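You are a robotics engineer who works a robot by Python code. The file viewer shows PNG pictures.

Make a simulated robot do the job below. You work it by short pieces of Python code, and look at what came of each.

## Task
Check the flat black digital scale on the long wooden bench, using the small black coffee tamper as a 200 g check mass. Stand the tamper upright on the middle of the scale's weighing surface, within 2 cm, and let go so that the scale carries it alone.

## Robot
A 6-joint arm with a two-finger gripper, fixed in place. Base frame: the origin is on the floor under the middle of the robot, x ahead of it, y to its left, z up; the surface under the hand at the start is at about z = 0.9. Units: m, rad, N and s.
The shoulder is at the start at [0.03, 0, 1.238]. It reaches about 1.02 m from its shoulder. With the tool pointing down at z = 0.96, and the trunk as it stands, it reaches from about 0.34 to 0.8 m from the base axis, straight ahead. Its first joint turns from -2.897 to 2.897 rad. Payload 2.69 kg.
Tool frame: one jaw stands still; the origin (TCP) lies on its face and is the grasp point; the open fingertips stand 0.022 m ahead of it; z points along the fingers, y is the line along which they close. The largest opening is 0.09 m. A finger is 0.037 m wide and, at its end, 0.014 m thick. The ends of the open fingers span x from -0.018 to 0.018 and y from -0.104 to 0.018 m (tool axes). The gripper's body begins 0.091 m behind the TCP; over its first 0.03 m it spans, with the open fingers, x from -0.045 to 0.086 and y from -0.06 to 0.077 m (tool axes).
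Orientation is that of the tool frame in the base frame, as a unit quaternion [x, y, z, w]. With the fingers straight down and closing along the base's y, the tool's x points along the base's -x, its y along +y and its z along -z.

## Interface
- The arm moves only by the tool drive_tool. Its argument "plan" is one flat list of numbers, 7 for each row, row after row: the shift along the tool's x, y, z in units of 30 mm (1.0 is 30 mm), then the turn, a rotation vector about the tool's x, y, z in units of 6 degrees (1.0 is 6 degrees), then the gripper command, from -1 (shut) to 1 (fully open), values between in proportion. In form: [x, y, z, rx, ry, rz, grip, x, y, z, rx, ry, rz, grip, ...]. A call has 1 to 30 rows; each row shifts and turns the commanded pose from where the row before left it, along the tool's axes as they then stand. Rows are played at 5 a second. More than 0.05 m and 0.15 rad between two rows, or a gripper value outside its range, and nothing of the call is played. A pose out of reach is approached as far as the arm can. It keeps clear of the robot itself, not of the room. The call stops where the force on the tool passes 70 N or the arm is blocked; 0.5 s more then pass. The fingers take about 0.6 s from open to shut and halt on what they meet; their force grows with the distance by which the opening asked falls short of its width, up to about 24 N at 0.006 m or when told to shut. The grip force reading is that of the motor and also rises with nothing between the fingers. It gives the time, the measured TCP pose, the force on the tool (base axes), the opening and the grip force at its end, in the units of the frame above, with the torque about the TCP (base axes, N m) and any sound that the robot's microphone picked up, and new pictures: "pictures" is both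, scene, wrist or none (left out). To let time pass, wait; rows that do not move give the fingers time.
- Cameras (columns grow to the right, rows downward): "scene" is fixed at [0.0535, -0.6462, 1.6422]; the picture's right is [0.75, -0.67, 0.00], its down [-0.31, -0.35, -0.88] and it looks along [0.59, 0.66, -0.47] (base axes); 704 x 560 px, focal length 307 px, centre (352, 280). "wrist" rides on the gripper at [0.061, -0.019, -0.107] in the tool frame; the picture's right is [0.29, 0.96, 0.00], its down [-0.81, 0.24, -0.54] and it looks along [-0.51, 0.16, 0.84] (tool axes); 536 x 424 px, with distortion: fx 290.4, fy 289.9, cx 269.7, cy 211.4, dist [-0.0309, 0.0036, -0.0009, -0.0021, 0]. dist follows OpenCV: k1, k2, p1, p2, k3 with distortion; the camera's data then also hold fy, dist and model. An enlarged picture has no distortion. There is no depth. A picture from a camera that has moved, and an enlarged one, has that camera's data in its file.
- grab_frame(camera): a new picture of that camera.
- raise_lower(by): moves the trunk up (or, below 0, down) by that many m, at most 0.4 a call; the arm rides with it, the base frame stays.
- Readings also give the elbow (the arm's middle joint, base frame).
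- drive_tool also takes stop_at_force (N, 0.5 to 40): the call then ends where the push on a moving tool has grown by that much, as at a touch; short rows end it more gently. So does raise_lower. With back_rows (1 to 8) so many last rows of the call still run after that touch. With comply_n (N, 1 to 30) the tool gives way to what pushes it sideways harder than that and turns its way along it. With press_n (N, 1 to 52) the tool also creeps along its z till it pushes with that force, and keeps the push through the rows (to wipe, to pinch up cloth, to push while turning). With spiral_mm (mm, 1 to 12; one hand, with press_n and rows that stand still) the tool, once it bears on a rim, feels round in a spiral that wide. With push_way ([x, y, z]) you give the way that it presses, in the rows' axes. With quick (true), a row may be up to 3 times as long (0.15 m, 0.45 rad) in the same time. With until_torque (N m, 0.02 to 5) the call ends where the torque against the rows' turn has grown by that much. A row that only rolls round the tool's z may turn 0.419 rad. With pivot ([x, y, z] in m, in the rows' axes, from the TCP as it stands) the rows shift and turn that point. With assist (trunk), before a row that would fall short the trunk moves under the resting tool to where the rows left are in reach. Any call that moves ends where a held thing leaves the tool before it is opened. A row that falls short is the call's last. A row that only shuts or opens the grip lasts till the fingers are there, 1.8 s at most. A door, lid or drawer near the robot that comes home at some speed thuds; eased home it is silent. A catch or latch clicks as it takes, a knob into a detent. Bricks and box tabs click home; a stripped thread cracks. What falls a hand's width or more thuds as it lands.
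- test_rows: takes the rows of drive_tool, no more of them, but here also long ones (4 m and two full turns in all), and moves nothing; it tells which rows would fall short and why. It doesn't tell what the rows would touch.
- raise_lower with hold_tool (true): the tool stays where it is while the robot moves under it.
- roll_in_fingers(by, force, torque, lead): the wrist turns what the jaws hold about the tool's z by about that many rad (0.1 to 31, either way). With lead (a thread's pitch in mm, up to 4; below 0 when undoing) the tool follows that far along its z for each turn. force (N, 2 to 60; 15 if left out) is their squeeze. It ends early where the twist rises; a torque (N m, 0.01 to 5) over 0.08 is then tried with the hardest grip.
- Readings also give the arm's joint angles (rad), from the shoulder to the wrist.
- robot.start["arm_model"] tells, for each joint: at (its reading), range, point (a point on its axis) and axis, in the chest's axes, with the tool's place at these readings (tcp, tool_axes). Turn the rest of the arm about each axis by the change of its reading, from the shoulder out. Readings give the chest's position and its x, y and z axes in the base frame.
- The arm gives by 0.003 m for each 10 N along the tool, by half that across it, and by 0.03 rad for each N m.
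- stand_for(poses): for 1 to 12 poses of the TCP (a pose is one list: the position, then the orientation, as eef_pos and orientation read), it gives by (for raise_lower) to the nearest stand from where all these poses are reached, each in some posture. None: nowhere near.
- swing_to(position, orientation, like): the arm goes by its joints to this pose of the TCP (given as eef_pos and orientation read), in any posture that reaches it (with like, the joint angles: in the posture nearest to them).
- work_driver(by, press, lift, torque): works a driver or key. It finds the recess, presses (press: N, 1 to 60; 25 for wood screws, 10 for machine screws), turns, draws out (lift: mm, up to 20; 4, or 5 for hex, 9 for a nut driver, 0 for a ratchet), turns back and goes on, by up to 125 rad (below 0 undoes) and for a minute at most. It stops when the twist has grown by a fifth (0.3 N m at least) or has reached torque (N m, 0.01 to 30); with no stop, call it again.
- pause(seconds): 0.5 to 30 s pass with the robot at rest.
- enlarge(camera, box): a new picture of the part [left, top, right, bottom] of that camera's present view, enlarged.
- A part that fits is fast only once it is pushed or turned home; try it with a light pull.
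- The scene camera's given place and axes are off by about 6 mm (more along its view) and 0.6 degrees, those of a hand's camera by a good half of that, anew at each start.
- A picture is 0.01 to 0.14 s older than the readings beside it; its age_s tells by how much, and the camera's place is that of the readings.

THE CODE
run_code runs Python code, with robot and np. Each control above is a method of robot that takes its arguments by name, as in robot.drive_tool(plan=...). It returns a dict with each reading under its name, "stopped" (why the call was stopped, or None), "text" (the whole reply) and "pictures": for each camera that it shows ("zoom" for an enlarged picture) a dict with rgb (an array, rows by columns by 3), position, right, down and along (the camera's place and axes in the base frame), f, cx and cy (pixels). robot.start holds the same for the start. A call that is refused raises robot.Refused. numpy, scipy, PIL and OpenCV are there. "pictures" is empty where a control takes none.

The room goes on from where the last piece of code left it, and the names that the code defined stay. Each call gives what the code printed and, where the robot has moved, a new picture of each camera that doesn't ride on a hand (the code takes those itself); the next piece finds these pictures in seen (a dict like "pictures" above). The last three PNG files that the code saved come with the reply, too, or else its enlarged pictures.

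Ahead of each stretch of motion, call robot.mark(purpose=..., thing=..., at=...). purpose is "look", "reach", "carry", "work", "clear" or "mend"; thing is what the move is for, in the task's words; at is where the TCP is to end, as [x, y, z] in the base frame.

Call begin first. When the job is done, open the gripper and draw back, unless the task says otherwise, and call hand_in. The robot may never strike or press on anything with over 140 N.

Request:
begin()

```text
The code runs in /workdir/runs/start0.
time_s: 0.0
eef_pos: [0.2827, 0.3033, 1.1598]
orientation: [0.0, 1.0, -0.001, 0.0]
contact_force: [-0.1, 0.8, -0.5]
wrist_torque: [-0.01, -0.02, 0.01]
width: 0.0899
gripper_force: 0.1
joint angles: [-0.878, 0.148, 0.0, 2.204, 0.0, 0.789, 0.878]
elbow: [0.0915, 0.076, 1.6363]
trunk travel left (down, up): [-0.307, 0.233]
chest position: [0.0011, 0.0014, 1.238]
chest axes: [[1.0, 0.0, -0.0015], [0.0, 1.0, -0.0013], [0.0015, 0.0013, 1.0]]
at 0 s; pictures: scene
```

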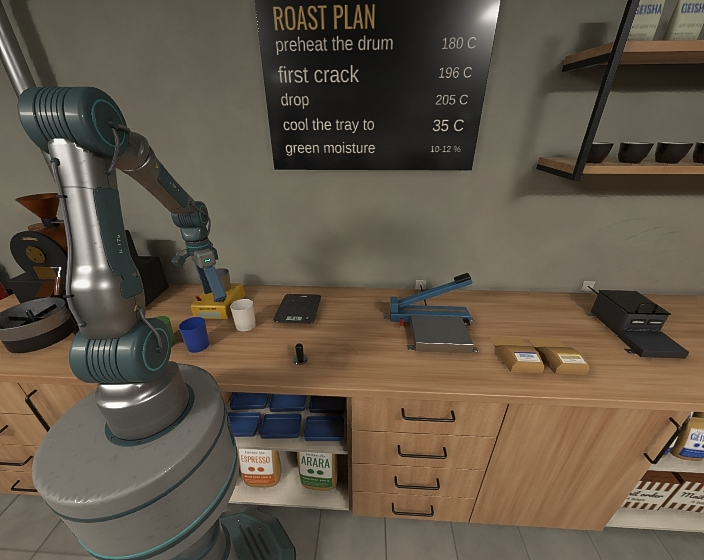

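```python
from PIL import Image
import cv2
print(robot.start.keys())
def save(p,name):
    Image.fromarray(p['rgb'].astype(np.uint8)).save(name)
a=robot.enlarge(camera='scene',box=[250,275,360,375])
pa=a['pictures']['zoom']; print({k:v for k,v in pa.items() if k!='rgb'},pa['rgb'].shape)
save(pa,'a.png')
b=robot.enlarge(camera='scene',box=[280,335,320,372])
pb=b['pictures']['zoom']; print({k:v for k,v in pb.items() if k!='rgb'},pb['rgb'].shape)
save(pb,'b.png')
w=robot.grab_frame(camera='wrist')
pw=w['pictures']['wrist']; print({k:v for k,v in pw.items() if k!='rgb'})
save(pw,'w.png')
print(robot.start['arm_model'])
```

```text
dict_keys(['stopped', 'text', 'time_s', 'eef_pos', 'orientation', 'contact_force', 'wrist_torque', 'width', 'gripper_force', 'joint angles', 'elbow', 'trunk travel left (down, up)', 'chest position', 'chest axes', 'pictures', 'arm_model'])
{'position': array([ 0.0535, -0.6462,  1.6422]), 'right': array([ 0.7462, -0.6657,  0.    ]), 'down': array([-0.3124, -0.3502, -0.883 ]), 'along': array([ 0.5878,  0.6589, -0.4693]), 'f': 1720.6, 'cx': 615.2, 'cy': 28.0, 'age_s': 0.042} (560, 704, 3)
{'position': array([ 0.0535, -0.6462,  1.6422]), 'right': array([ 0.7462, -0.6657,  0.    ]), 'down': array([-0.3124, -0.3502, -0.883 ]), 'along': array([ 0.5878,  0.6589, -0.4693]), 'f': 4650.3, 'cx': 1139.0, 'cy': -832.4, 'age_s': 0.042} (560, 704, 3)
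{'position': array([0.2217, 0.2841, 1.2659]), 'right': array([-2.881e-01,  9.576e-01, -8.000e-04]), 'down': array([0.8086, 0.2436, 0.5357]), 'along': array([ 0.5131,  0.1537, -0.8444]), 'f': 290.4, 'cx': 269.7, 'cy': 211.4, 'fy': 289.9, 'dist': array([-0.0309,  0.0036, -0.0009, -0.0021,  0.    ]), 'model': 'radial', 'age_s': 0.04}
{'at': [-0.87738, 0.14765, 0.0, 2.204, -0.00035, 0.78924, 0.87773], 'range': [[-2.86234, 2.86234], [-1.46608, 2.05949], [0.0, 0.0], [0.03491, 2.56563], [-2.86234, 2.86234], [-2.00713, 2.00713], [-3.00197, 3.00197]], 'point': [[0.0284, -0.0014, -0.1724], [0.0282, -0.0016, 0.0007], [0.0394, 0.012, 0.1211], [0.0907, 0.0739, 0.3963], [0.163, 0.1608, 0.3402], [0.2788, 0.3001, 0.1613], [0.279, 0.3002, 0.0913]], 'axis': [[0.0015, 0.0013, -1.0], [-0.7691, 0.6391, -0.0003], [0.0, 0.0, 0.0], [-0.7691, 0.6391, -0.0003], [0.4549, 0.5471, -0.7026], [-0.7693, 0.6389, -0.0005], [0.002, 0.0015, -1.0]], 'slides': [False, False, False, False, False, False, False], 'tcp': [0.2793, 0.3005, -0.0767], 'tool_axes': [[-1.0, 0.0, -0.002], [0.0, 1.0, 0.0015], [0.002, 0.0015, -1.0]]}
at 0 s; pictures: a.png, b.png, w.png
```

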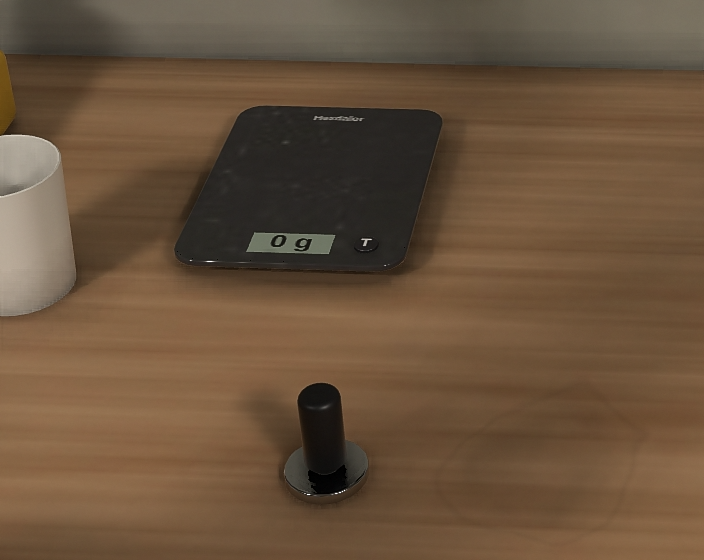

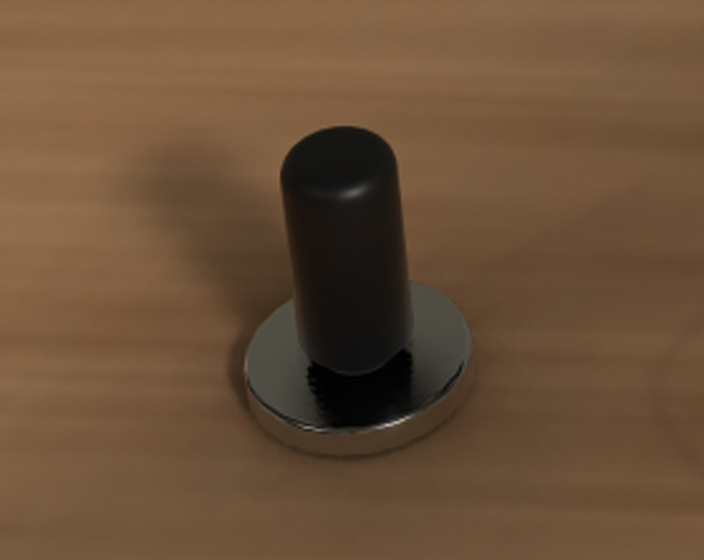

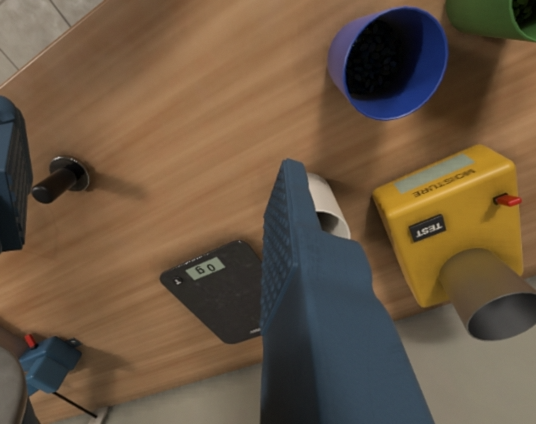

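```python
c=robot.enlarge(camera='wrist',box=[20,140,110,215]); pc=c['pictures']['zoom']; save(pc,'c.png')
d=robot.enlarge(camera='wrist',box=[145,230,290,350]); pd=d['pictures']['zoom']; save(pd,'d.png')
e=robot.enlarge(camera='scene',box=[268,285,328,332]); pe=e['pictures']['zoom']; save(pe,'e.png')
for p in (pc,pd,pe): print({k:v for k,v in p.items() if k!='rgb'},p['rgb'].shape)
```

```text
{'position': array([0.2217, 0.2841, 1.2659]), 'right': array([-2.881e-01,  9.576e-01, -8.000e-04]), 'down': array([0.8086, 0.2436, 0.5357]), 'along': array([ 0.5131,  0.1537, -0.8444]), 'f': 1597.1, 'cx': 1407.9, 'cy': 399.6, 'age_s': 0.04} (421, 536, 3)
{'position': array([0.2217, 0.2841, 1.2659]), 'right': array([-2.881e-01,  9.576e-01, -8.000e-04]), 'down': array([0.8086, 0.2436, 0.5357]), 'along': array([ 0.5131,  0.1537, -0.8444]), 'f': 1003.6, 'cx': 449.8, 'cy': -64.5, 'age_s': 0.04} (421, 536, 3)
{'position': array([ 0.0535, -0.6462,  1.6422]), 'right': array([ 0.7462, -0.6657,  0.    ]), 'down': array([-0.3124, -0.3502, -0.883 ]), 'along': array([ 0.5878,  0.6589, -0.4693]), 'f': 3605.1, 'cx': 985.6, 'cy': -54.4, 'age_s': 0.042} (560, 704, 3)
at 0 s; pictures: c.png, d.png, e.png
```

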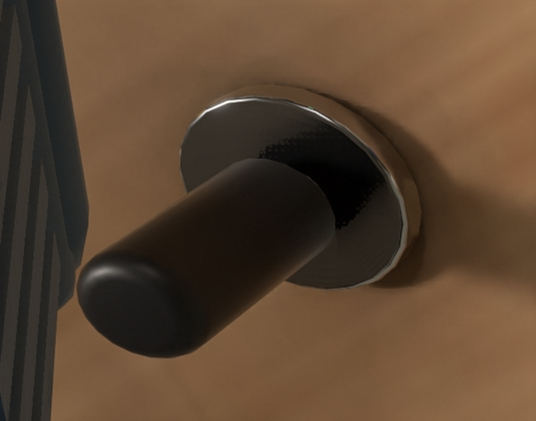

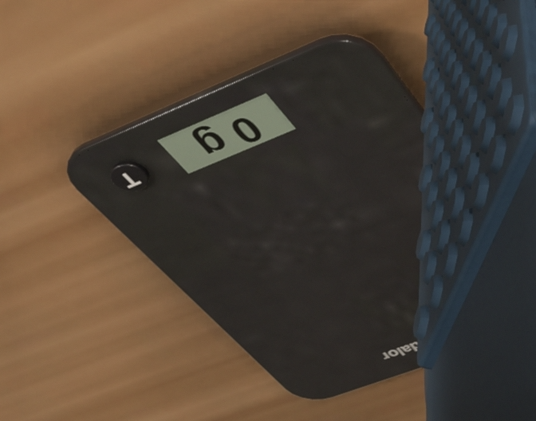

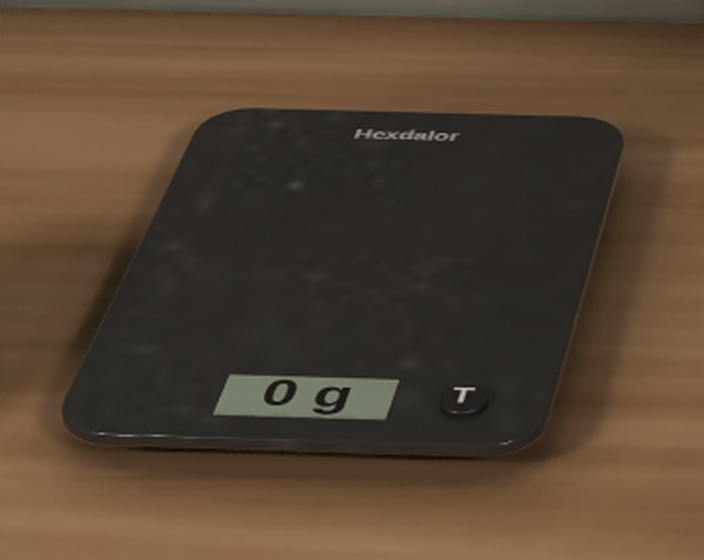

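```python
def ray(p,u,v):
    if 'dist' in p:
        K=np.array([[p['f'],0,p['cx']],[0,p['fy'],p['cy']],[0,0,1]])
        x,y=cv2.undistortPoints(np.array([[[u,v]]],float),K,np.array(p['dist']))[0,0]
    else: x,y=(u-p['cx'])/p['f'],(v-p['cy'])/p['f']
    d=p['along']+x*p['right']+y*p['down']
    return np.array(p['position']),d/np.linalg.norm(d)
def onz(p,u,v,z):
    o,d=ray(p,u,v); return o+d*(z-o[2])/d[2]
def tri(*rs):
    A=np.zeros((3,3));b=np.zeros(3)
    for o,d in rs:
        M=np.eye(3)-np.outer(d,d);A+=M;b+=M@o
    x=np.linalg.solve(A,b)
    return x.round(4),[round(np.linalg.norm(np.cross(x-o,d)),4) for o,d in rs]
np.set_printoptions(precision=4,suppress=True)
print('top',tri(ray(pb,339,160),ray(pc,131,309)))
print('disc',tri(ray(pb,358,356),ray(pc,294,193)))
for s,t in [((230,374),(296,128)),((400,379),(189,173)),((386,420),(158,141)),((213,415),(266,94)),((464,395),(130,181))]:
    print(tri(ray(pe,*s),ray(pd,*t)))
for z in (0.9,0.91,0.92):
    print(z,[onz(pe,*q,z) for q in [(209,107),(634,118),(535,450),(49,438)]])
    print('  w',[onz(pd,*q,z) for q in [(353,26),(55,160),(305,407)]])
    print(onz(pb,358,356,z),onz(pc,294,193,z), np.linalg.norm(onz(pb,245,372,z)-onz(pb,472,340,z)))
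```

```text
top (array([0.4578, 0.0712, 0.9678]), [np.float64(0.0014), np.float64(0.0014)])
disc (array([0.4577, 0.0719, 0.9103]), [np.float64(0.0011), np.float64(0.0011)])
(array([0.5522, 0.3088, 0.9191]), [np.float64(0.0019), np.float64(0.0019)])
(array([0.5944, 0.2657, 0.9201]), [np.float64(0.0021), np.float64(0.0021)])
(array([0.5775, 0.2486, 0.92  ]), [np.float64(0.0023), np.float64(0.0023)])
(array([0.5352, 0.2914, 0.9193]), [np.float64(0.0022), np.float64(0.0022)])
(array([0.6038, 0.2397, 0.9231]), [np.float64(0.0025), np.float64(0.0025)])
0.9 [array([0.656 , 0.5012, 0.9   ]), array([0.7791, 0.3797, 0.9   ]), array([0.6179, 0.2215, 0.9   ]), array([0.4955, 0.3402, 0.9   ])]
  w [array([0.5038, 0.3224, 0.9   ]), array([0.6296, 0.199 , 0.9   ]), array([0.7987, 0.3644, 0.9   ])]
[0.4622 0.0813 0.9   ] [0.4659 0.0654 0.9   ] 0.051659286203453204
0.91 [array([0.6479, 0.4857, 0.91  ]), array([0.7693, 0.3659, 0.91  ]), array([0.6103, 0.2098, 0.91  ]), array([0.4895, 0.3269, 0.91  ])]
  w [array([0.4961, 0.3213, 0.91  ]), array([0.6184, 0.2013, 0.91  ]), array([0.783 , 0.3622, 0.91  ])]
[0.4567 0.0715 0.91  ] [0.4592 0.0714 0.91  ] 0.05096325701720336
0.92 [array([0.6398, 0.4703, 0.92  ]), array([0.7595, 0.3521, 0.92  ]), array([0.6027, 0.1981, 0.92  ]), array([0.4835, 0.3136, 0.92  ])]
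  w [array([0.4884, 0.3203, 0.92  ]), array([0.6073, 0.2036, 0.92  ]), array([0.7672, 0.36  , 0.92  ])]
[0.4511 0.0617 0.92  ] [0.4526 0.0774 0.92  ] 0.05026722783095377
at 0 s; pictures: none, as the robot has not moved
```

```python
from scipy.spatial.transform import Rotation as Rot
state=robot.start
Rdown=Rot.from_quat([0,1,0,0])
def rows(points,grips,Rt=Rdown,st=None):
    st=st or state
    p=np.array(st['eef_pos']);R=Rot.from_quat(st['orientation'])
    n=len(points); dr=(R.inv()*Rt).as_rotvec()/n if Rt is not None else np.zeros(3)
    if np.isscalar(grips): grips=[grips]*n
    out=[]
    for q,g in zip(points,grips):
        s=R.inv().apply(np.array(q)-p)
        out+=list(s/0.03)+list(np.degrees(dr)/6)+[g]
        p=np.array(q);R=R*Rot.from_rotvec(dr)
    return [float(x) for x in out]
def bez(ctrl,n):
    from math import comb
    ctrl=np.array(ctrl,float);m=len(ctrl)-1
    t=np.linspace(0,1,400)
    P=sum(comb(m,i)*((1-t)**(m-i)*t**i)[:,None]*ctrl[i] for i in range(m+1))
    L=np.r_[0,np.cumsum(np.linalg.norm(np.diff(P,axis=0),axis=1))]
    u=np.linspace(0,1,n+1)[1:]; s=(3*u**2-2*u**3)*L[-1]
    return np.stack([np.interp(s,L,P[:,k]) for k in range(3)],1)
print('mug',onz(robot.start['pictures']['scene'],245,326,0.9))
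p0=np.array(state['eef_pos']);pre=np.array([0.458,0.092,1.02])
pts=bez([p0,[0.44,0.11,1.13],pre],13)
plan=rows(pts,np.linspace(1,0.3,13))
t=robot.test_rows(plan=plan);print(t['text'])
print(robot.stand_for(poses=[[0.458,0.085,0.95,0,1,0,0],[0.632,0.356,0.968,0,1,0,0],[0.632,0.356,1.09,0,1,0,0]])['text'])
```

```text
mug [0.4005 0.3882 0.9   ]
every row is in reach
by: 0.0
at 0 s; pictures: scene
```

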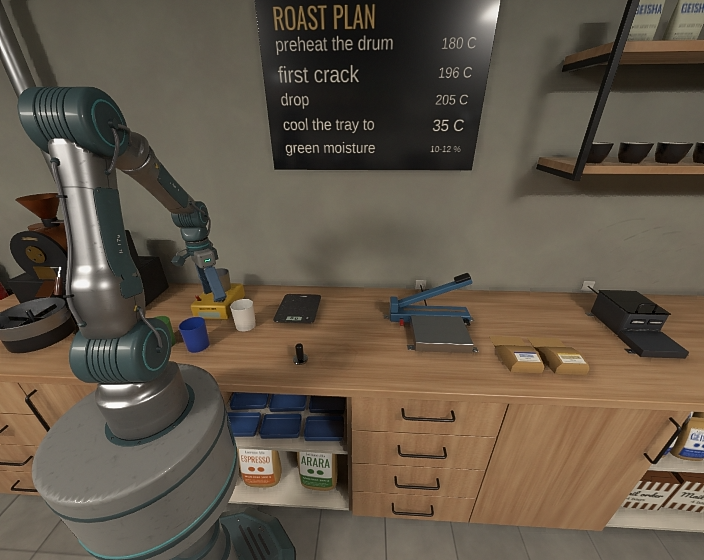

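```python
robot.mark(purpose='reach',thing='small black coffee tamper',at=[0.458,0.085,0.95])
state=robot.drive_tool(plan=plan,pictures='wrist');print(state['text'])
w1=state['pictures']['wrist'];save(w1,'w.png')
def proj(p,X):
    v=np.array(X)-p['position'];x,y,z=v@p['right'],v@p['down'],v@p['along']
    return np.stack([p['cx']+p['f']*x/z,p['cy']+p.get('fy',p['f'])*y/z],-1)
print(proj(w1,[0.4578,0.0715,0.968]),proj(w1,[0.4578,0.0715,0.91]))
u,v=proj(w1,[0.4578,0.0715,0.93])
z1=robot.enlarge(camera='wrist',box=[int(u-70),int(v-55),int(u+70),int(v+55)])['pictures']['zoom'];save(z1,'z.png')
print(proj(z1,[0.4578,0.0715,0.968]),proj(z1,[0.4578,0.0715,0.91]))
```

```text
time_s: 3.9
eef_pos: [0.4576, 0.0927, 1.0186]
orientation: [0.0, 1.0, 0.003, 0.0]
contact_force: [-0.3, 0.2, 0.3]
wrist_torque: [-0.02, -0.01, -0.02]
width: 0.0578
gripper_force: 0.1
joint angles: [-0.209, 0.499, 0.0, 2.173, 0.012, 0.464, 0.199]
elbow: [0.2551, 0.0483, 1.5752]
joints allow a turn about the tool's z of: [2.793, -3.142]
trunk travel left (down, up): [-0.307, 0.233]
chest position: [0.0036, 0.0009, 1.2379]
chest axes: [[1.0, 0.0, -0.0027], [0.0, 1.0, -0.0005], [0.0027, 0.0005, 1.0]]
[236.0157 148.1748] [243.251  120.2888]
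[249.4009 288.8722] [276.7871 183.1381]
at 4 s; pictures: scene, w.png, z.png
```

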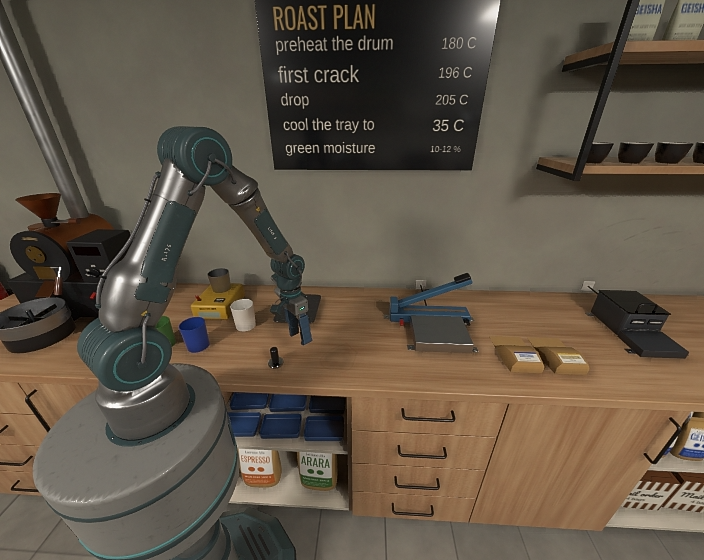

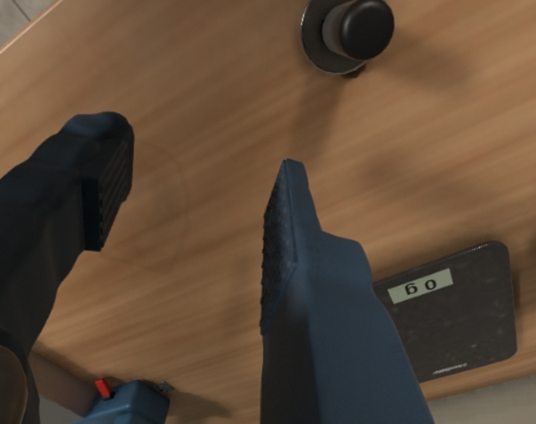

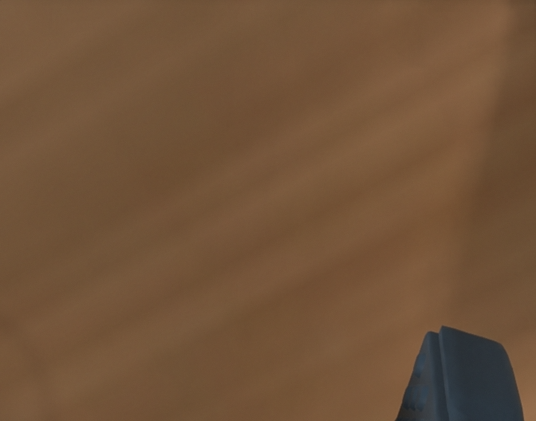

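```python
pb2=robot.enlarge(camera='scene',box=[255,339,295,376])['pictures']['zoom'];save(pb2,'b.png')
z1=robot.enlarge(camera='wrist',box=[285,0,410,98])['pictures']['zoom'];save(z1,'z.png')
z2=robot.enlarge(camera='wrist',box=[350,230,536,390])['pictures']['zoom'];save(z2,'z2.png')
for p in (pb2,z1,z2): print({k:v for k,v in p.items() if k!='rgb'},p['rgb'].shape)
```

```text
{'position': array([ 0.0535, -0.6462,  1.6422]), 'right': array([ 0.7462, -0.6657,  0.    ]), 'down': array([-0.3124, -0.3502, -0.883 ]), 'along': array([ 0.5878,  0.6589, -0.4693]), 'f': 4650.3, 'cx': 1517.4, 'cy': -893.0, 'age_s': 0.034} (560, 704, 3)
{'position': array([0.3963, 0.072 , 1.1268]), 'right': array([-0.2893,  0.9573,  0.0057]), 'down': array([0.8072, 0.2407, 0.5389]), 'along': array([ 0.5145,  0.1604, -0.8423]), 'f': 1192.8, 'cx': -59.7, 'cy': 889.6, 'age_s': 0.031} (421, 536, 3)
{'position': array([0.3963, 0.072 , 1.1268]), 'right': array([-0.2893,  0.9573,  0.0057]), 'down': array([0.8072, 0.2407, 0.5389]), 'along': array([ 0.5145,  0.1604, -0.8423]), 'f': 728.4, 'cx': -178.8, 'cy': -47.1, 'age_s': 0.031} (421, 536, 3)
at 4 s; pictures: b.png, z.png, z2.png
```

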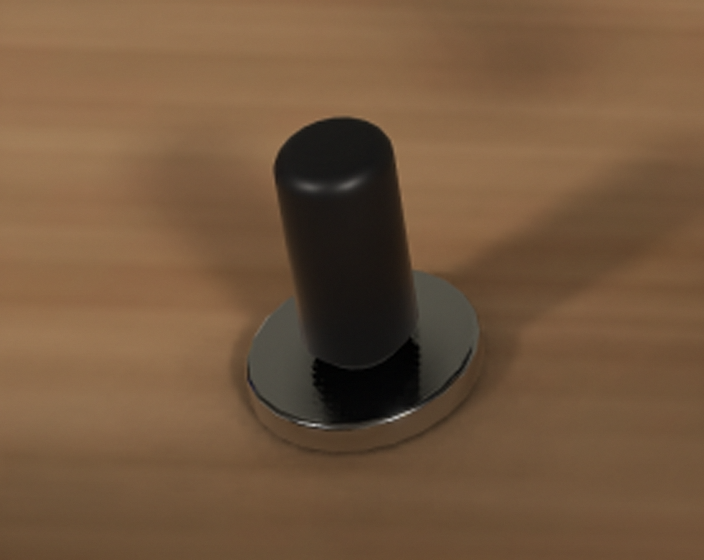

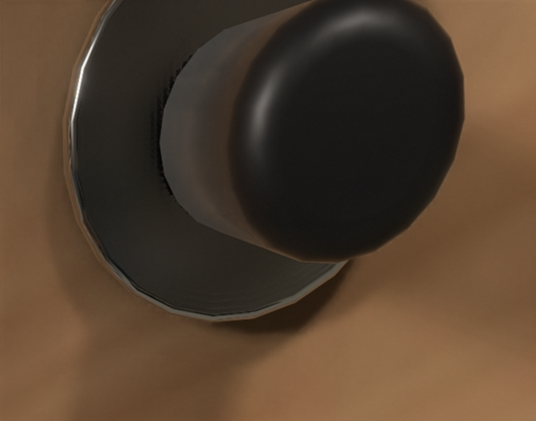

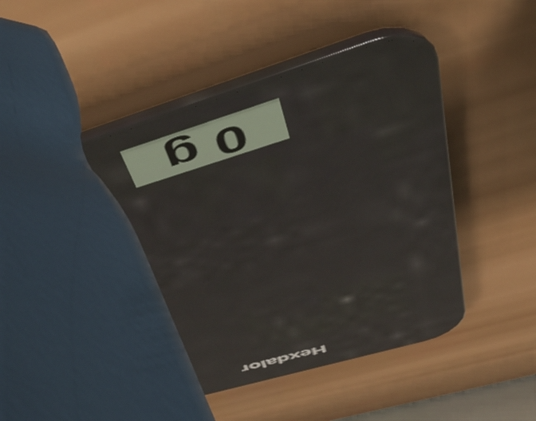

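```python
print('top',tri(ray(pb2,333,153),ray(z1,357,122)), onz(pb2,333,153,0.968),onz(z1,357,122,0.968))
print('disc scene',onz(pb2,364,350,0.91))
def circ(P):
    P=np.array(P)[:,:2];A=np.c_[2*P,np.ones(len(P))];s=np.linalg.lstsq(A,(P**2).sum(1),rcond=None)[0]
    return s[:2],np.sqrt(s[2]+s[:2]@s[:2])
print(circ([onz(z1,*q,0.909) for q in [(109,5),(80,65),(69,125),(75,190),(100,250),(150,299),(215,320),(280,307),(340,267)]]))
print(circ([onz(z1,*q,0.965) for q in [(312,3),(260,55),(232,140),(245,215),(290,255),(345,261),(400,230),(448,170),(465,105),(450,42),(415,3)]]))
for s,t,u in [((230,374),(296,128),(290,138)),((400,379),(189,173),(136,187)),((386,420),(158,141),(120,152)),((213,415),(266,94),(280,98))]:
    print(tri(ray(pe,*s),ray(pd,*t),ray(z2,*u)),tri(ray(pd,*t),ray(z2,*u)),onz(z2,*u,0.92))
```

```text
top (array([0.384 , 0.1168, 0.9643]), [np.float64(0.0027), np.float64(0.0027)]) [0.3841 0.1105 0.968 ] [0.3821 0.1175 0.968 ]
disc scene [0.3849 0.112  0.91  ]
(array([0.3827, 0.1178]), np.float64(0.02664732263226541))
(array([0.3831, 0.1176]), np.float64(0.013164883444723616))
(array([0.5498, 0.309 , 0.923 ]), [np.float64(0.0044), np.float64(0.001), np.float64(0.0041)]) (array([0.5467, 0.3086, 0.9282]), [np.float64(0.0004), np.float64(0.0004)]) [0.5535 0.3189 0.92  ]
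(array([0.593 , 0.2666, 0.9226]), [np.float64(0.004), np.float64(0.0012), np.float64(0.0036)]) (array([0.5897, 0.2664, 0.9276]), [np.float64(0.0004), np.float64(0.0004)]) [0.5976 0.2741 0.92  ]
(array([0.5762, 0.2497, 0.9224]), [np.float64(0.0042), np.float64(0.0015), np.float64(0.0036)]) (array([0.5731, 0.2497, 0.9278]), [np.float64(0.0003), np.float64(0.0003)]) [0.5804 0.2568 0.92  ]
(array([0.5327, 0.2919, 0.9231]), [np.float64(0.0047), np.float64(0.0015), np.float64(0.0042)]) (array([0.5297, 0.2916, 0.9288]), [np.float64(0.0001), np.float64(0.0001)]) [0.5357 0.3014 0.92  ]
at 4 s; pictures: none, as the robot has not moved
```

```python
p0=np.array(state['eef_pos'])
pts=bez([p0,[0.40,0.135,1.022],[0.380,0.142,1.025],[0.383,0.140,1.01],[0.383,0.137,0.95]],11)
print(pts)
plan=rows(pts,0.3)
t=robot.test_rows(plan=plan);print(t['text'])
if 'every row' in t['text']:
    robot.mark(purpose='reach',thing='small black coffee tamper',at=[0.383,0.137,0.95])
    state=robot.drive_tool(plan=plan,pictures='wrist');print(state['text'])
    w2=state['pictures']['wrist'];save(w2,'w.png')
    save(robot.enlarge(camera='scene',box=[235,305,325,380])['pictures']['zoom'],'b.png')
```

```text
[[0.4548 0.0947 1.0188]
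 [0.4471 0.1003 1.0192]
 [0.4356 0.1084 1.0199]
 [0.4211 0.1182 1.0206]
 [0.4046 0.1286 1.0203]
 [0.3885 0.1374 1.013 ]
 [0.3834 0.1391 0.9946]
 [0.3829 0.1384 0.9771]
 [0.383  0.1377 0.9629]
 [0.383  0.1372 0.9535]
 [0.383  0.137  0.95  ]]
every row is in reach
time_s: 7.0
eef_pos: [0.3819, 0.1347, 0.9503]
orientation: [0.0, 1.0, -0.001, 0.0]
contact_force: [-0.3, 0.4, -0.2]
wrist_torque: [0.01, 0.01, 0.0]
width: 0.0578
gripper_force: 0.2
joint angles: [-0.367, 0.602, 0.0, 2.344, -0.007, 0.192, 0.372]
elbow: [0.2748, 0.093, 1.5496]
joints allow a turn about the tool's z of: [2.618, -3.316]
trunk travel left (down, up): [-0.307, 0.233]
chest position: [0.0034, 0.0012, 1.2379]
chest axes: [[1.0, 0.0, -0.0026], [0.0, 1.0, -0.0008], [0.0026, 0.0008, 1.0]]
at 7 s; pictures: scene, w.png, b.png
```

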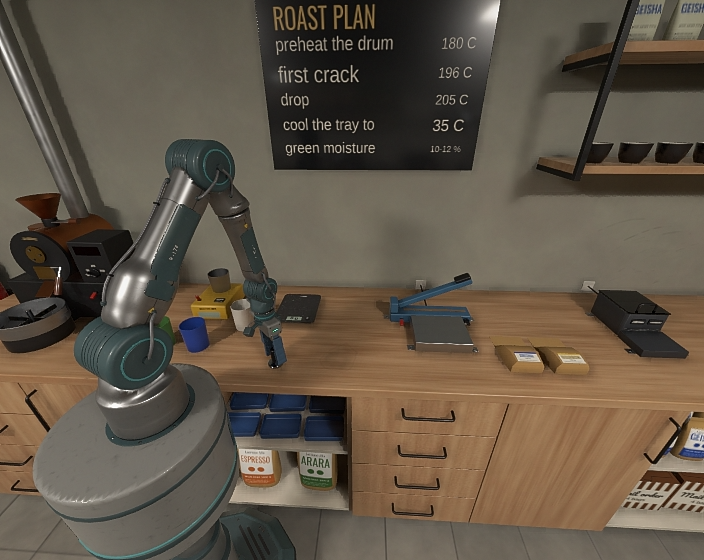

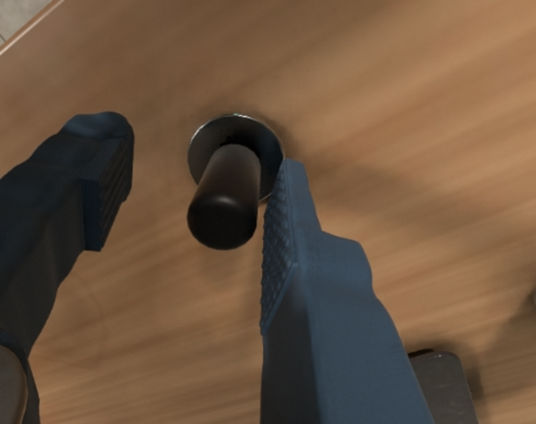

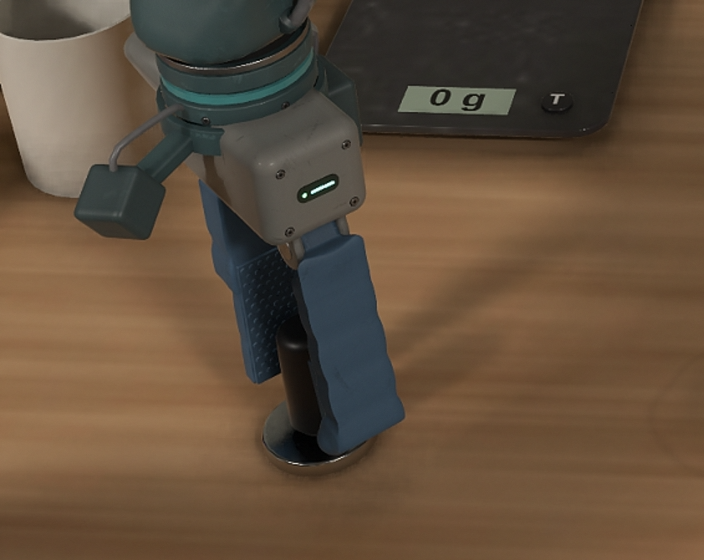

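```python
z3=robot.enlarge(camera='wrist',box=[150,100,340,260])['pictures']['zoom'];save(z3,'z.png')
print(circ([onz(w2,*q,0.909) for q in [(188,152),(199,128),(232,115),(265,124),(283,150),(196,184),(267,197)]]))
print(circ([onz(w2,*q,0.965) for q in [(188,216),(197,240),(222,250),(248,240),(258,218)]]))
R=Rot.from_quat(state['orientation']);P=np.array(state['eef_pos'])
for q in [(0.018,0,0.022),(-0.018,0,0.022),(0,0,0),(0.018,0,-0.03),(-0.018,0,-0.03)]:print(q,proj(w2,P+R.apply(q)))
```

```text
(array([0.3855, 0.1147]), np.float64(0.02698799698391595))
(array([0.3865, 0.1149]), np.float64(0.013765294337574788))
(0.018, 0, 0.022) [284.3535 150.7007]
(-0.018, 0, 0.022) [263.1071 212.3569]
(0, 0, 0) [273.5408 206.1941]
(0.018, 0, -0.03) [291.2705 208.8833]
(-0.018, 0, -0.03) [260.4745 285.2762]
at 7 s; pictures: z.png
```

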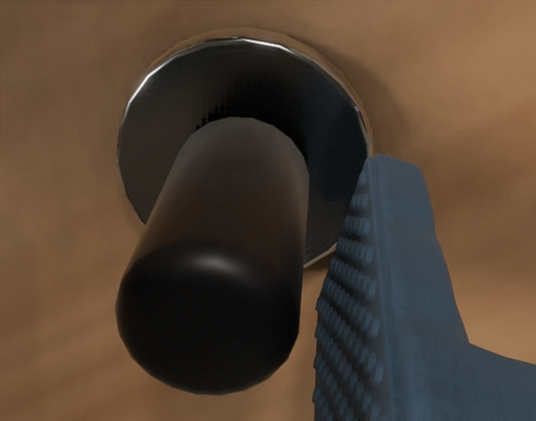

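```python
p0=np.array(state['eef_pos']);g=np.array([0.384,0.1292,0.947])
robot.mark(purpose='reach',thing='small black coffee tamper',at=list(g))
plan=rows([p0+(g-p0)*0.6,g,g,g],[0.1,-0.15,-0.4,-1],Rt=None)
state=robot.drive_tool(plan=plan,pictures='wrist');print(state['text'])
w3=state['pictures']['wrist'];save(w3,'w.png');grasp=state
save(robot.enlarge(camera='scene',box=[235,305,325,380])['pictures']['zoom'],'b.png')
```

```text
time_s: 8.6
eef_pos: [0.3849, 0.1285, 0.948]
orientation: [-0.001, 1.0, -0.001, -0.001]
contact_force: [-0.9, -1.2, 0.6]
mean force: [-0.4, -0.17, 0.46]
wrist_torque: [0.04, 0.0, 0.02]
width: 0.0249
gripper_force: 24.3
joint angles: [-0.353, 0.611, 0.0, 2.34, -0.005, 0.192, 0.356]
elbow: [0.2786, 0.0926, 1.5481]
joints allow a turn about the tool's z of: [2.618, -3.316]
trunk travel left (down, up): [-0.307, 0.233]
chest position: [0.0033, 0.0012, 1.2379]
chest axes: [[1.0, 0.0, -0.0025], [0.0, 1.0, -0.0008], [0.0025, 0.0008, 1.0]]
at 9 s; pictures: scene, w.png, b.png
```

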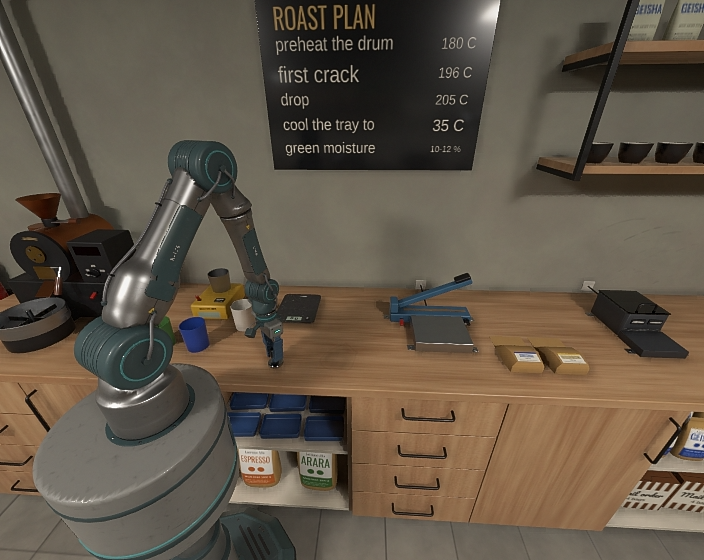

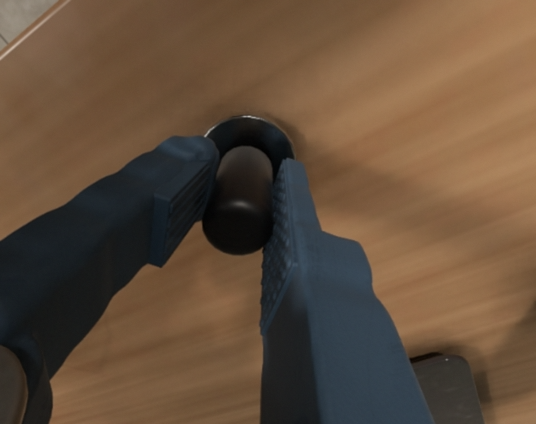

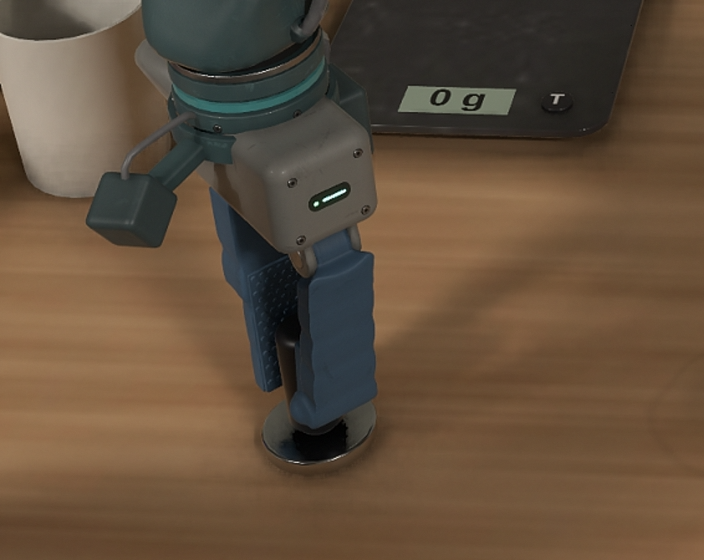

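```python
p0=np.array(state['eef_pos']);h=np.array([0.629,0.354,1.0])
pts=bez([p0,p0+[0,0,0.13],h+[-0.04,-0.04,0.07],h],17)
plan=rows(pts,-1)
t=robot.test_rows(plan=plan);print(t['text'])
if 'every row' in t['text']:
    robot.mark(purpose='carry',thing='small black coffee tamper',at=[0.629,0.354,0.968])
    state=robot.drive_tool(plan=plan,pictures='wrist');print(state['text'])
    w4=state['pictures']['wrist'];save(w4,'w.png')
    s4=robot.enlarge(camera='scene',box=[268,280,328,327])['pictures']['zoom'];save(s4,'b.png')
```

```text
every row is in reach
time_s: 12.5
eef_pos: [0.6293, 0.3565, 1.0019]
orientation: [-0.001, 1.0, -0.001, -0.001]
contact_force: [-0.1, 0.5, -1.0]
wrist_torque: [-0.01, 0.01, 0.01]
width: 0.0249
gripper_force: 23.7
joint angles: [-0.536, 1.0, 0.0, 1.182, -0.002, 0.958, 0.536]
elbow: [0.3413, 0.1875, 1.424]
joints allow a turn about the tool's z of: [2.443, -3.491]
trunk travel left (down, up): [-0.307, 0.233]
chest position: [0.0049, 0.0031, 1.2374]
chest axes: [[1.0, 0.0, -0.0038], [0.0, 1.0, -0.002], [0.0038, 0.002, 1.0]]
at 12 s; pictures: scene, w.png, b.png
```

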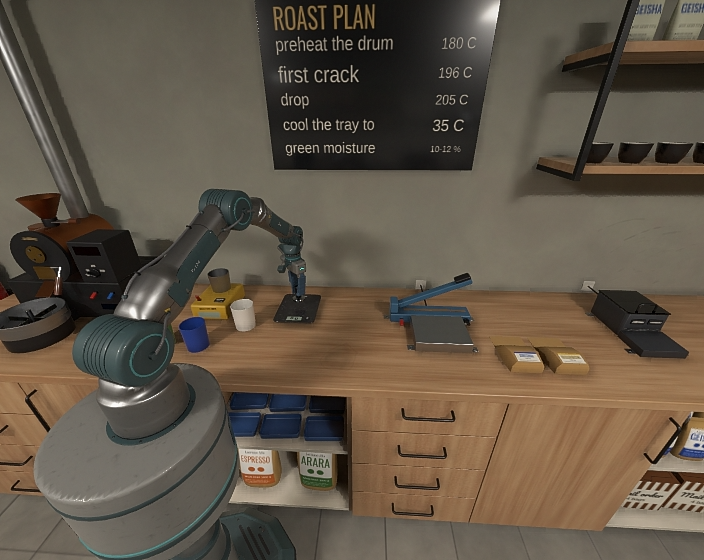

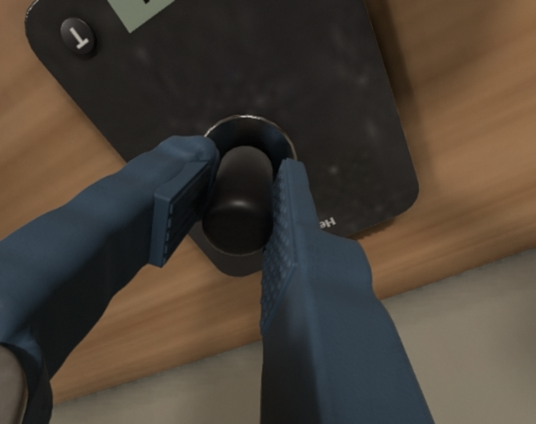

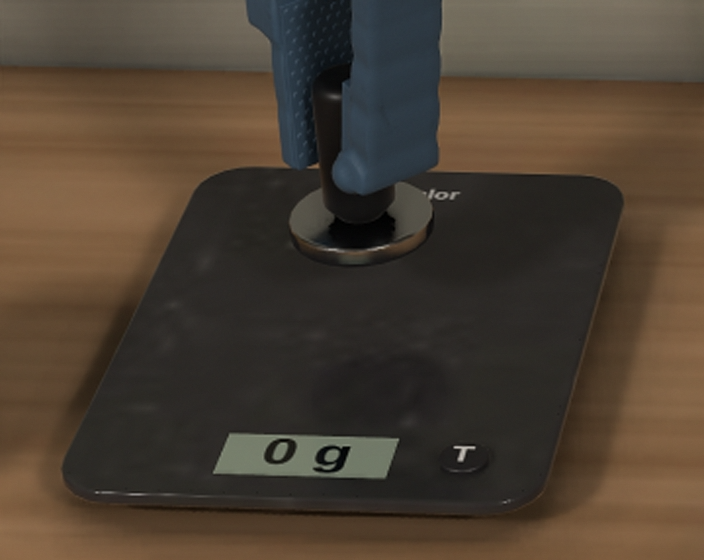

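```python
print('T',tri(ray(w4,78,38),ray(pd,130,181),ray(pe,464,395)),'disp',tri(ray(w4,130,33),ray(pd,189,173),ray(pe,400,379),ray(z2,136,187)))
ea=np.array([0.7071,0.7071]);eb=np.array([0.7071,-0.7071])
P=np.array(state['eef_pos']);T=P+[0,-0.013,0]
print('tamper a,b',T[:2]@ea,T[:2]@eb)
for nm,qs in dict(right=[(40,60),(80,110),(125,161),(195,241)],left=[(368,10),(392,90),(414,170)],back=[(360,234),(395,217),(255,272)],front=[(28,3)]).items():
    print(nm,[(round(onz(w4,*q,0.92)[:2]@ea,4),round(onz(w4,*q,0.92)[:2]@eb,4)) for q in qs])
zd=0.91+P[2]-grasp['eef_pos'][2]
X=onz(s4,362,216,zd);print('scene tamper',X,X[:2]@ea,X[:2]@eb)
C=np.array([onz(pe,*q,0.92) for q in [(209,107),(634,118),(535,450),(49,438)]]);print(C[:,:2]@ea,C[:,:2]@eb,C.mean(0))
```

```text
T (array([0.6014, 0.2381, 0.9253]), [np.float64(0.0016), np.float64(0.0034), np.float64(0.0026)]) disp (array([0.591 , 0.265 , 0.9245]), [np.float64(0.0013), np.float64(0.0017), np.float64(0.0044), np.float64(0.0034)])
tamper a,b 0.68786688 0.20208918
right [(np.float64(0.5877), np.float64(0.2884)), (np.float64(0.6198), np.float64(0.2896)), (np.float64(0.6598), np.float64(0.2886)), (np.float64(0.7403), np.float64(0.2873))]
left [(np.float64(0.6556), np.float64(0.1117)), (np.float64(0.7018), np.float64(0.1118)), (np.float64(0.7617), np.float64(0.1127))]
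back [(np.float64(0.7977), np.float64(0.1653)), (np.float64(0.7949), np.float64(0.1355)), (np.float64(0.7938), np.float64(0.2611))]
front [(np.float64(0.5654), np.float64(0.2712))]
scene tamper [0.6267 0.3345 0.9639] 0.679639257727132 0.20659977831163442
[0.7849 0.786  0.5663 0.5637] [0.1199 0.2881 0.2861 0.1201] [0.6214 0.3335 0.92  ]
at 12 s; pictures: none, as the robot has not moved
```

```python
p0=np.array(state['eef_pos'])
zs=list(np.linspace(p0[2],0.978,6)[1:])+[0.9755]+list(np.arange(0.974,0.9615,-0.0012))
pts=[[p0[0]-0.001*min(1,(i+1)/4),p0[1]+0.001*min(1,(i+1)/4),z] for i,z in enumerate(zs)]
robot.mark(purpose='carry',thing='small black coffee tamper',at=[0.628,0.357,0.968])
state=robot.drive_tool(plan=rows(pts,-1,Rt=None),stop_at_force=2.5,pictures='wrist');print(state['text'])
save(state['pictures']['wrist'],'w.png')
s5=robot.enlarge(camera='scene',box=[268,280,328,327])['pictures']['zoom'];save(s5,'b.png')
```

```text
time_s: 15.8
eef_pos: [0.6281, 0.3561, 0.9667]
orientation: [-0.001, 1.0, -0.001, -0.001]
contact_force: [0.2, 0.5, -0.6]
wrist_torque: [0.08, 0.01, 0.02]
width: 0.0249
gripper_force: 23.7
joint angles: [-0.538, 1.052, 0.0, 1.176, 0.0, 0.913, 0.536]
elbow: [0.3521, 0.1895, 1.408]
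joints allow a turn about the tool's z of: [2.443, -3.491]
trunk travel left (down, up): [-0.307, 0.233]
chest position: [0.0048, 0.0031, 1.2374]
chest axes: [[1.0, 0.0, -0.0037], [0.0, 1.0, -0.002], [0.0037, 0.002, 1.0]]
stopped in row 14: the force on the tool changed by as much as was asked; the commanded pose now lies on the row's line, as far along as the tool got
at 16 s; pictures: scene, w.png, b.png
```

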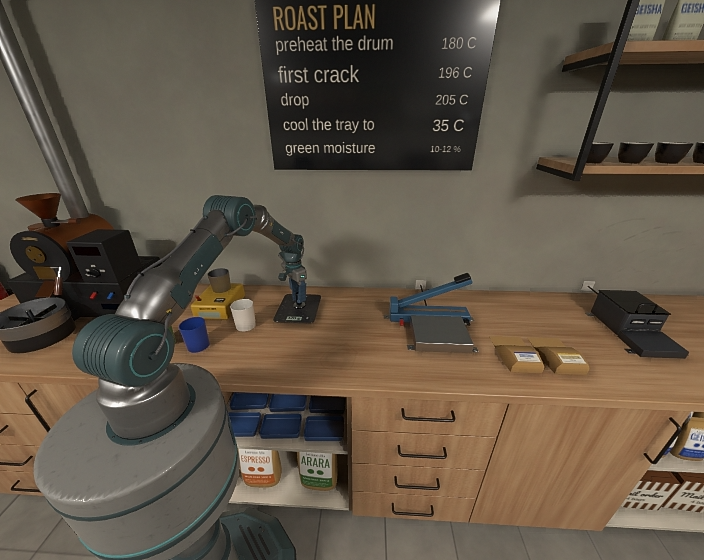

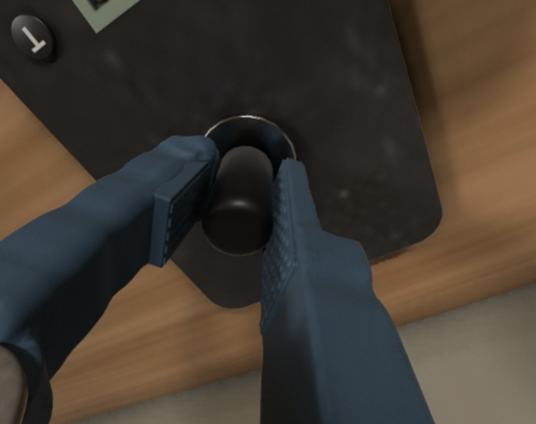

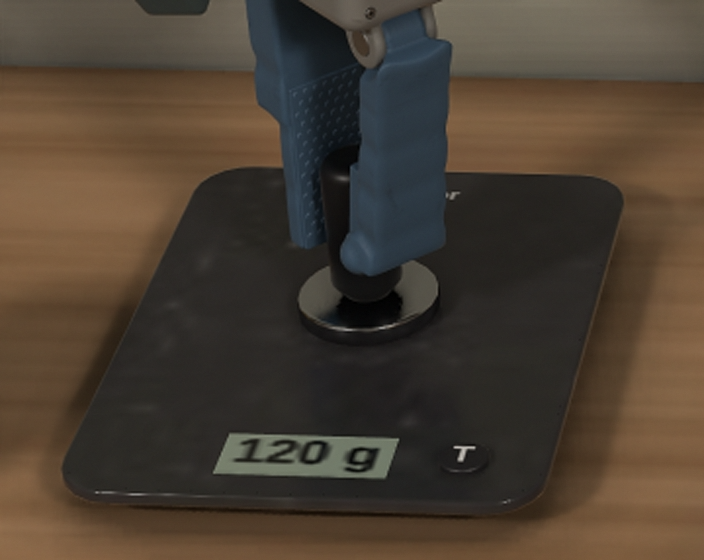

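```python
p0=np.array(state['eef_pos']);end=np.array([0.56,0.32,1.14])
p1=p0+[0,0.007,0.003]
up=bez([p1,p1+[0,0.006,0.08],p1+[0,0.005,0.14],end],10)
pts=[p0,p0,p0+[0,0.003,0.0],p1]+list(up)
gr=[0.1,0.1,0.25,0.4]+list(np.minimum(1,np.linspace(0.5,1.4,10)))
plan=rows(pts,gr,Rt=None)
robot.mark(purpose='clear',thing='small black coffee tamper',at=list(end))
state=robot.drive_tool(plan=plan,pictures='wrist');print(state['text'])
w6=state['pictures']['wrist'];save(w6,'w.png')
s6=robot.enlarge(camera='scene',box=[268,280,328,327])['pictures']['zoom'];save(s6,'b.png')
```

```text
time_s: 19.4
eef_pos: [0.5593, 0.3204, 1.1384]
orientation: [0.003, 1.0, -0.001, 0.001]
contact_force: [-0.1, 0.1, -0.3]
wrist_torque: [-0.01, -0.02, 0.05]
width: 0.0896
gripper_force: 0.0
joint angles: [-0.546, 0.637, 0.0, 1.482, -0.003, 1.018, 0.553]
elbow: [0.2626, 0.1401, 1.5429]
joints allow a turn about the tool's z of: [2.443, -3.491]
trunk travel left (down, up): [-0.307, 0.233]
chest position: [0.003, 0.0028, 1.2373]
chest axes: [[1.0, 0.0, -0.0029], [0.0, 1.0, -0.0015], [0.0029, 0.0015, 1.0]]
at 19 s; pictures: scene, w.png, b.png
```

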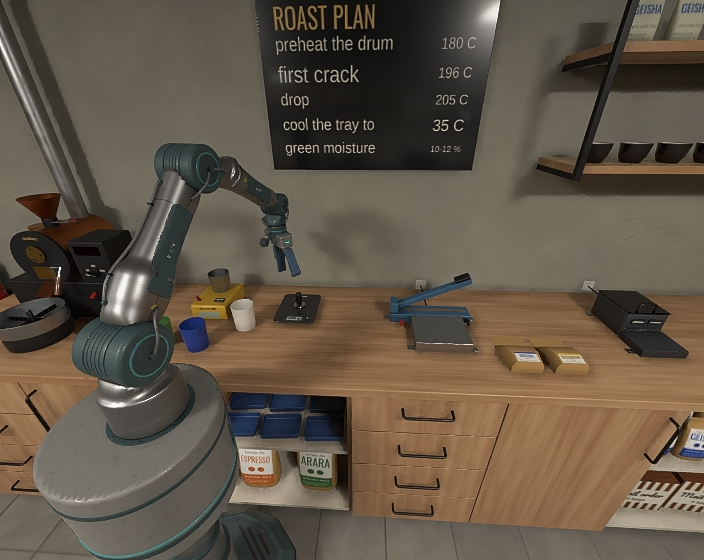

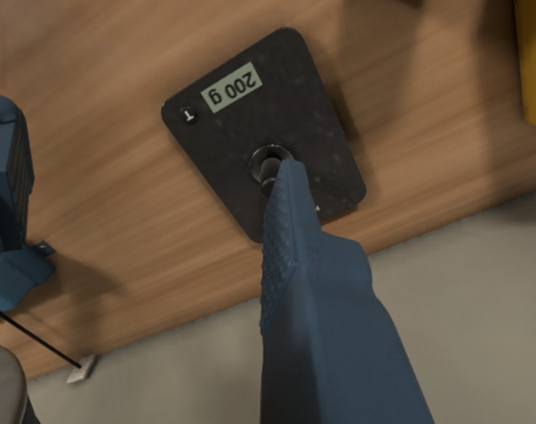

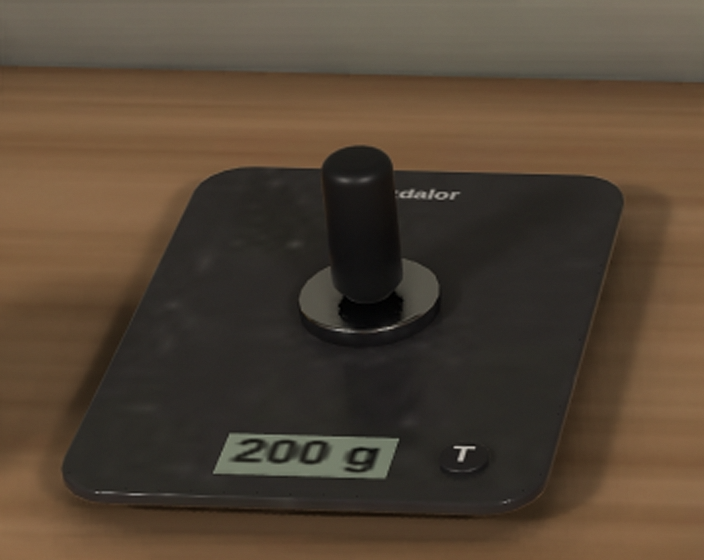

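```python
X=onz(s6,370,295,0.929);print(X,C.mean(0),np.linalg.norm((X-C.mean(0))[:2]))
```

```text
[0.6277 0.336  0.929 ] [0.6214 0.3335 0.92  ] 0.006793840102877868
at 19 s; pictures: none, as the robot has not moved
```

Request:
hand_in()

```text
Handed in.
```

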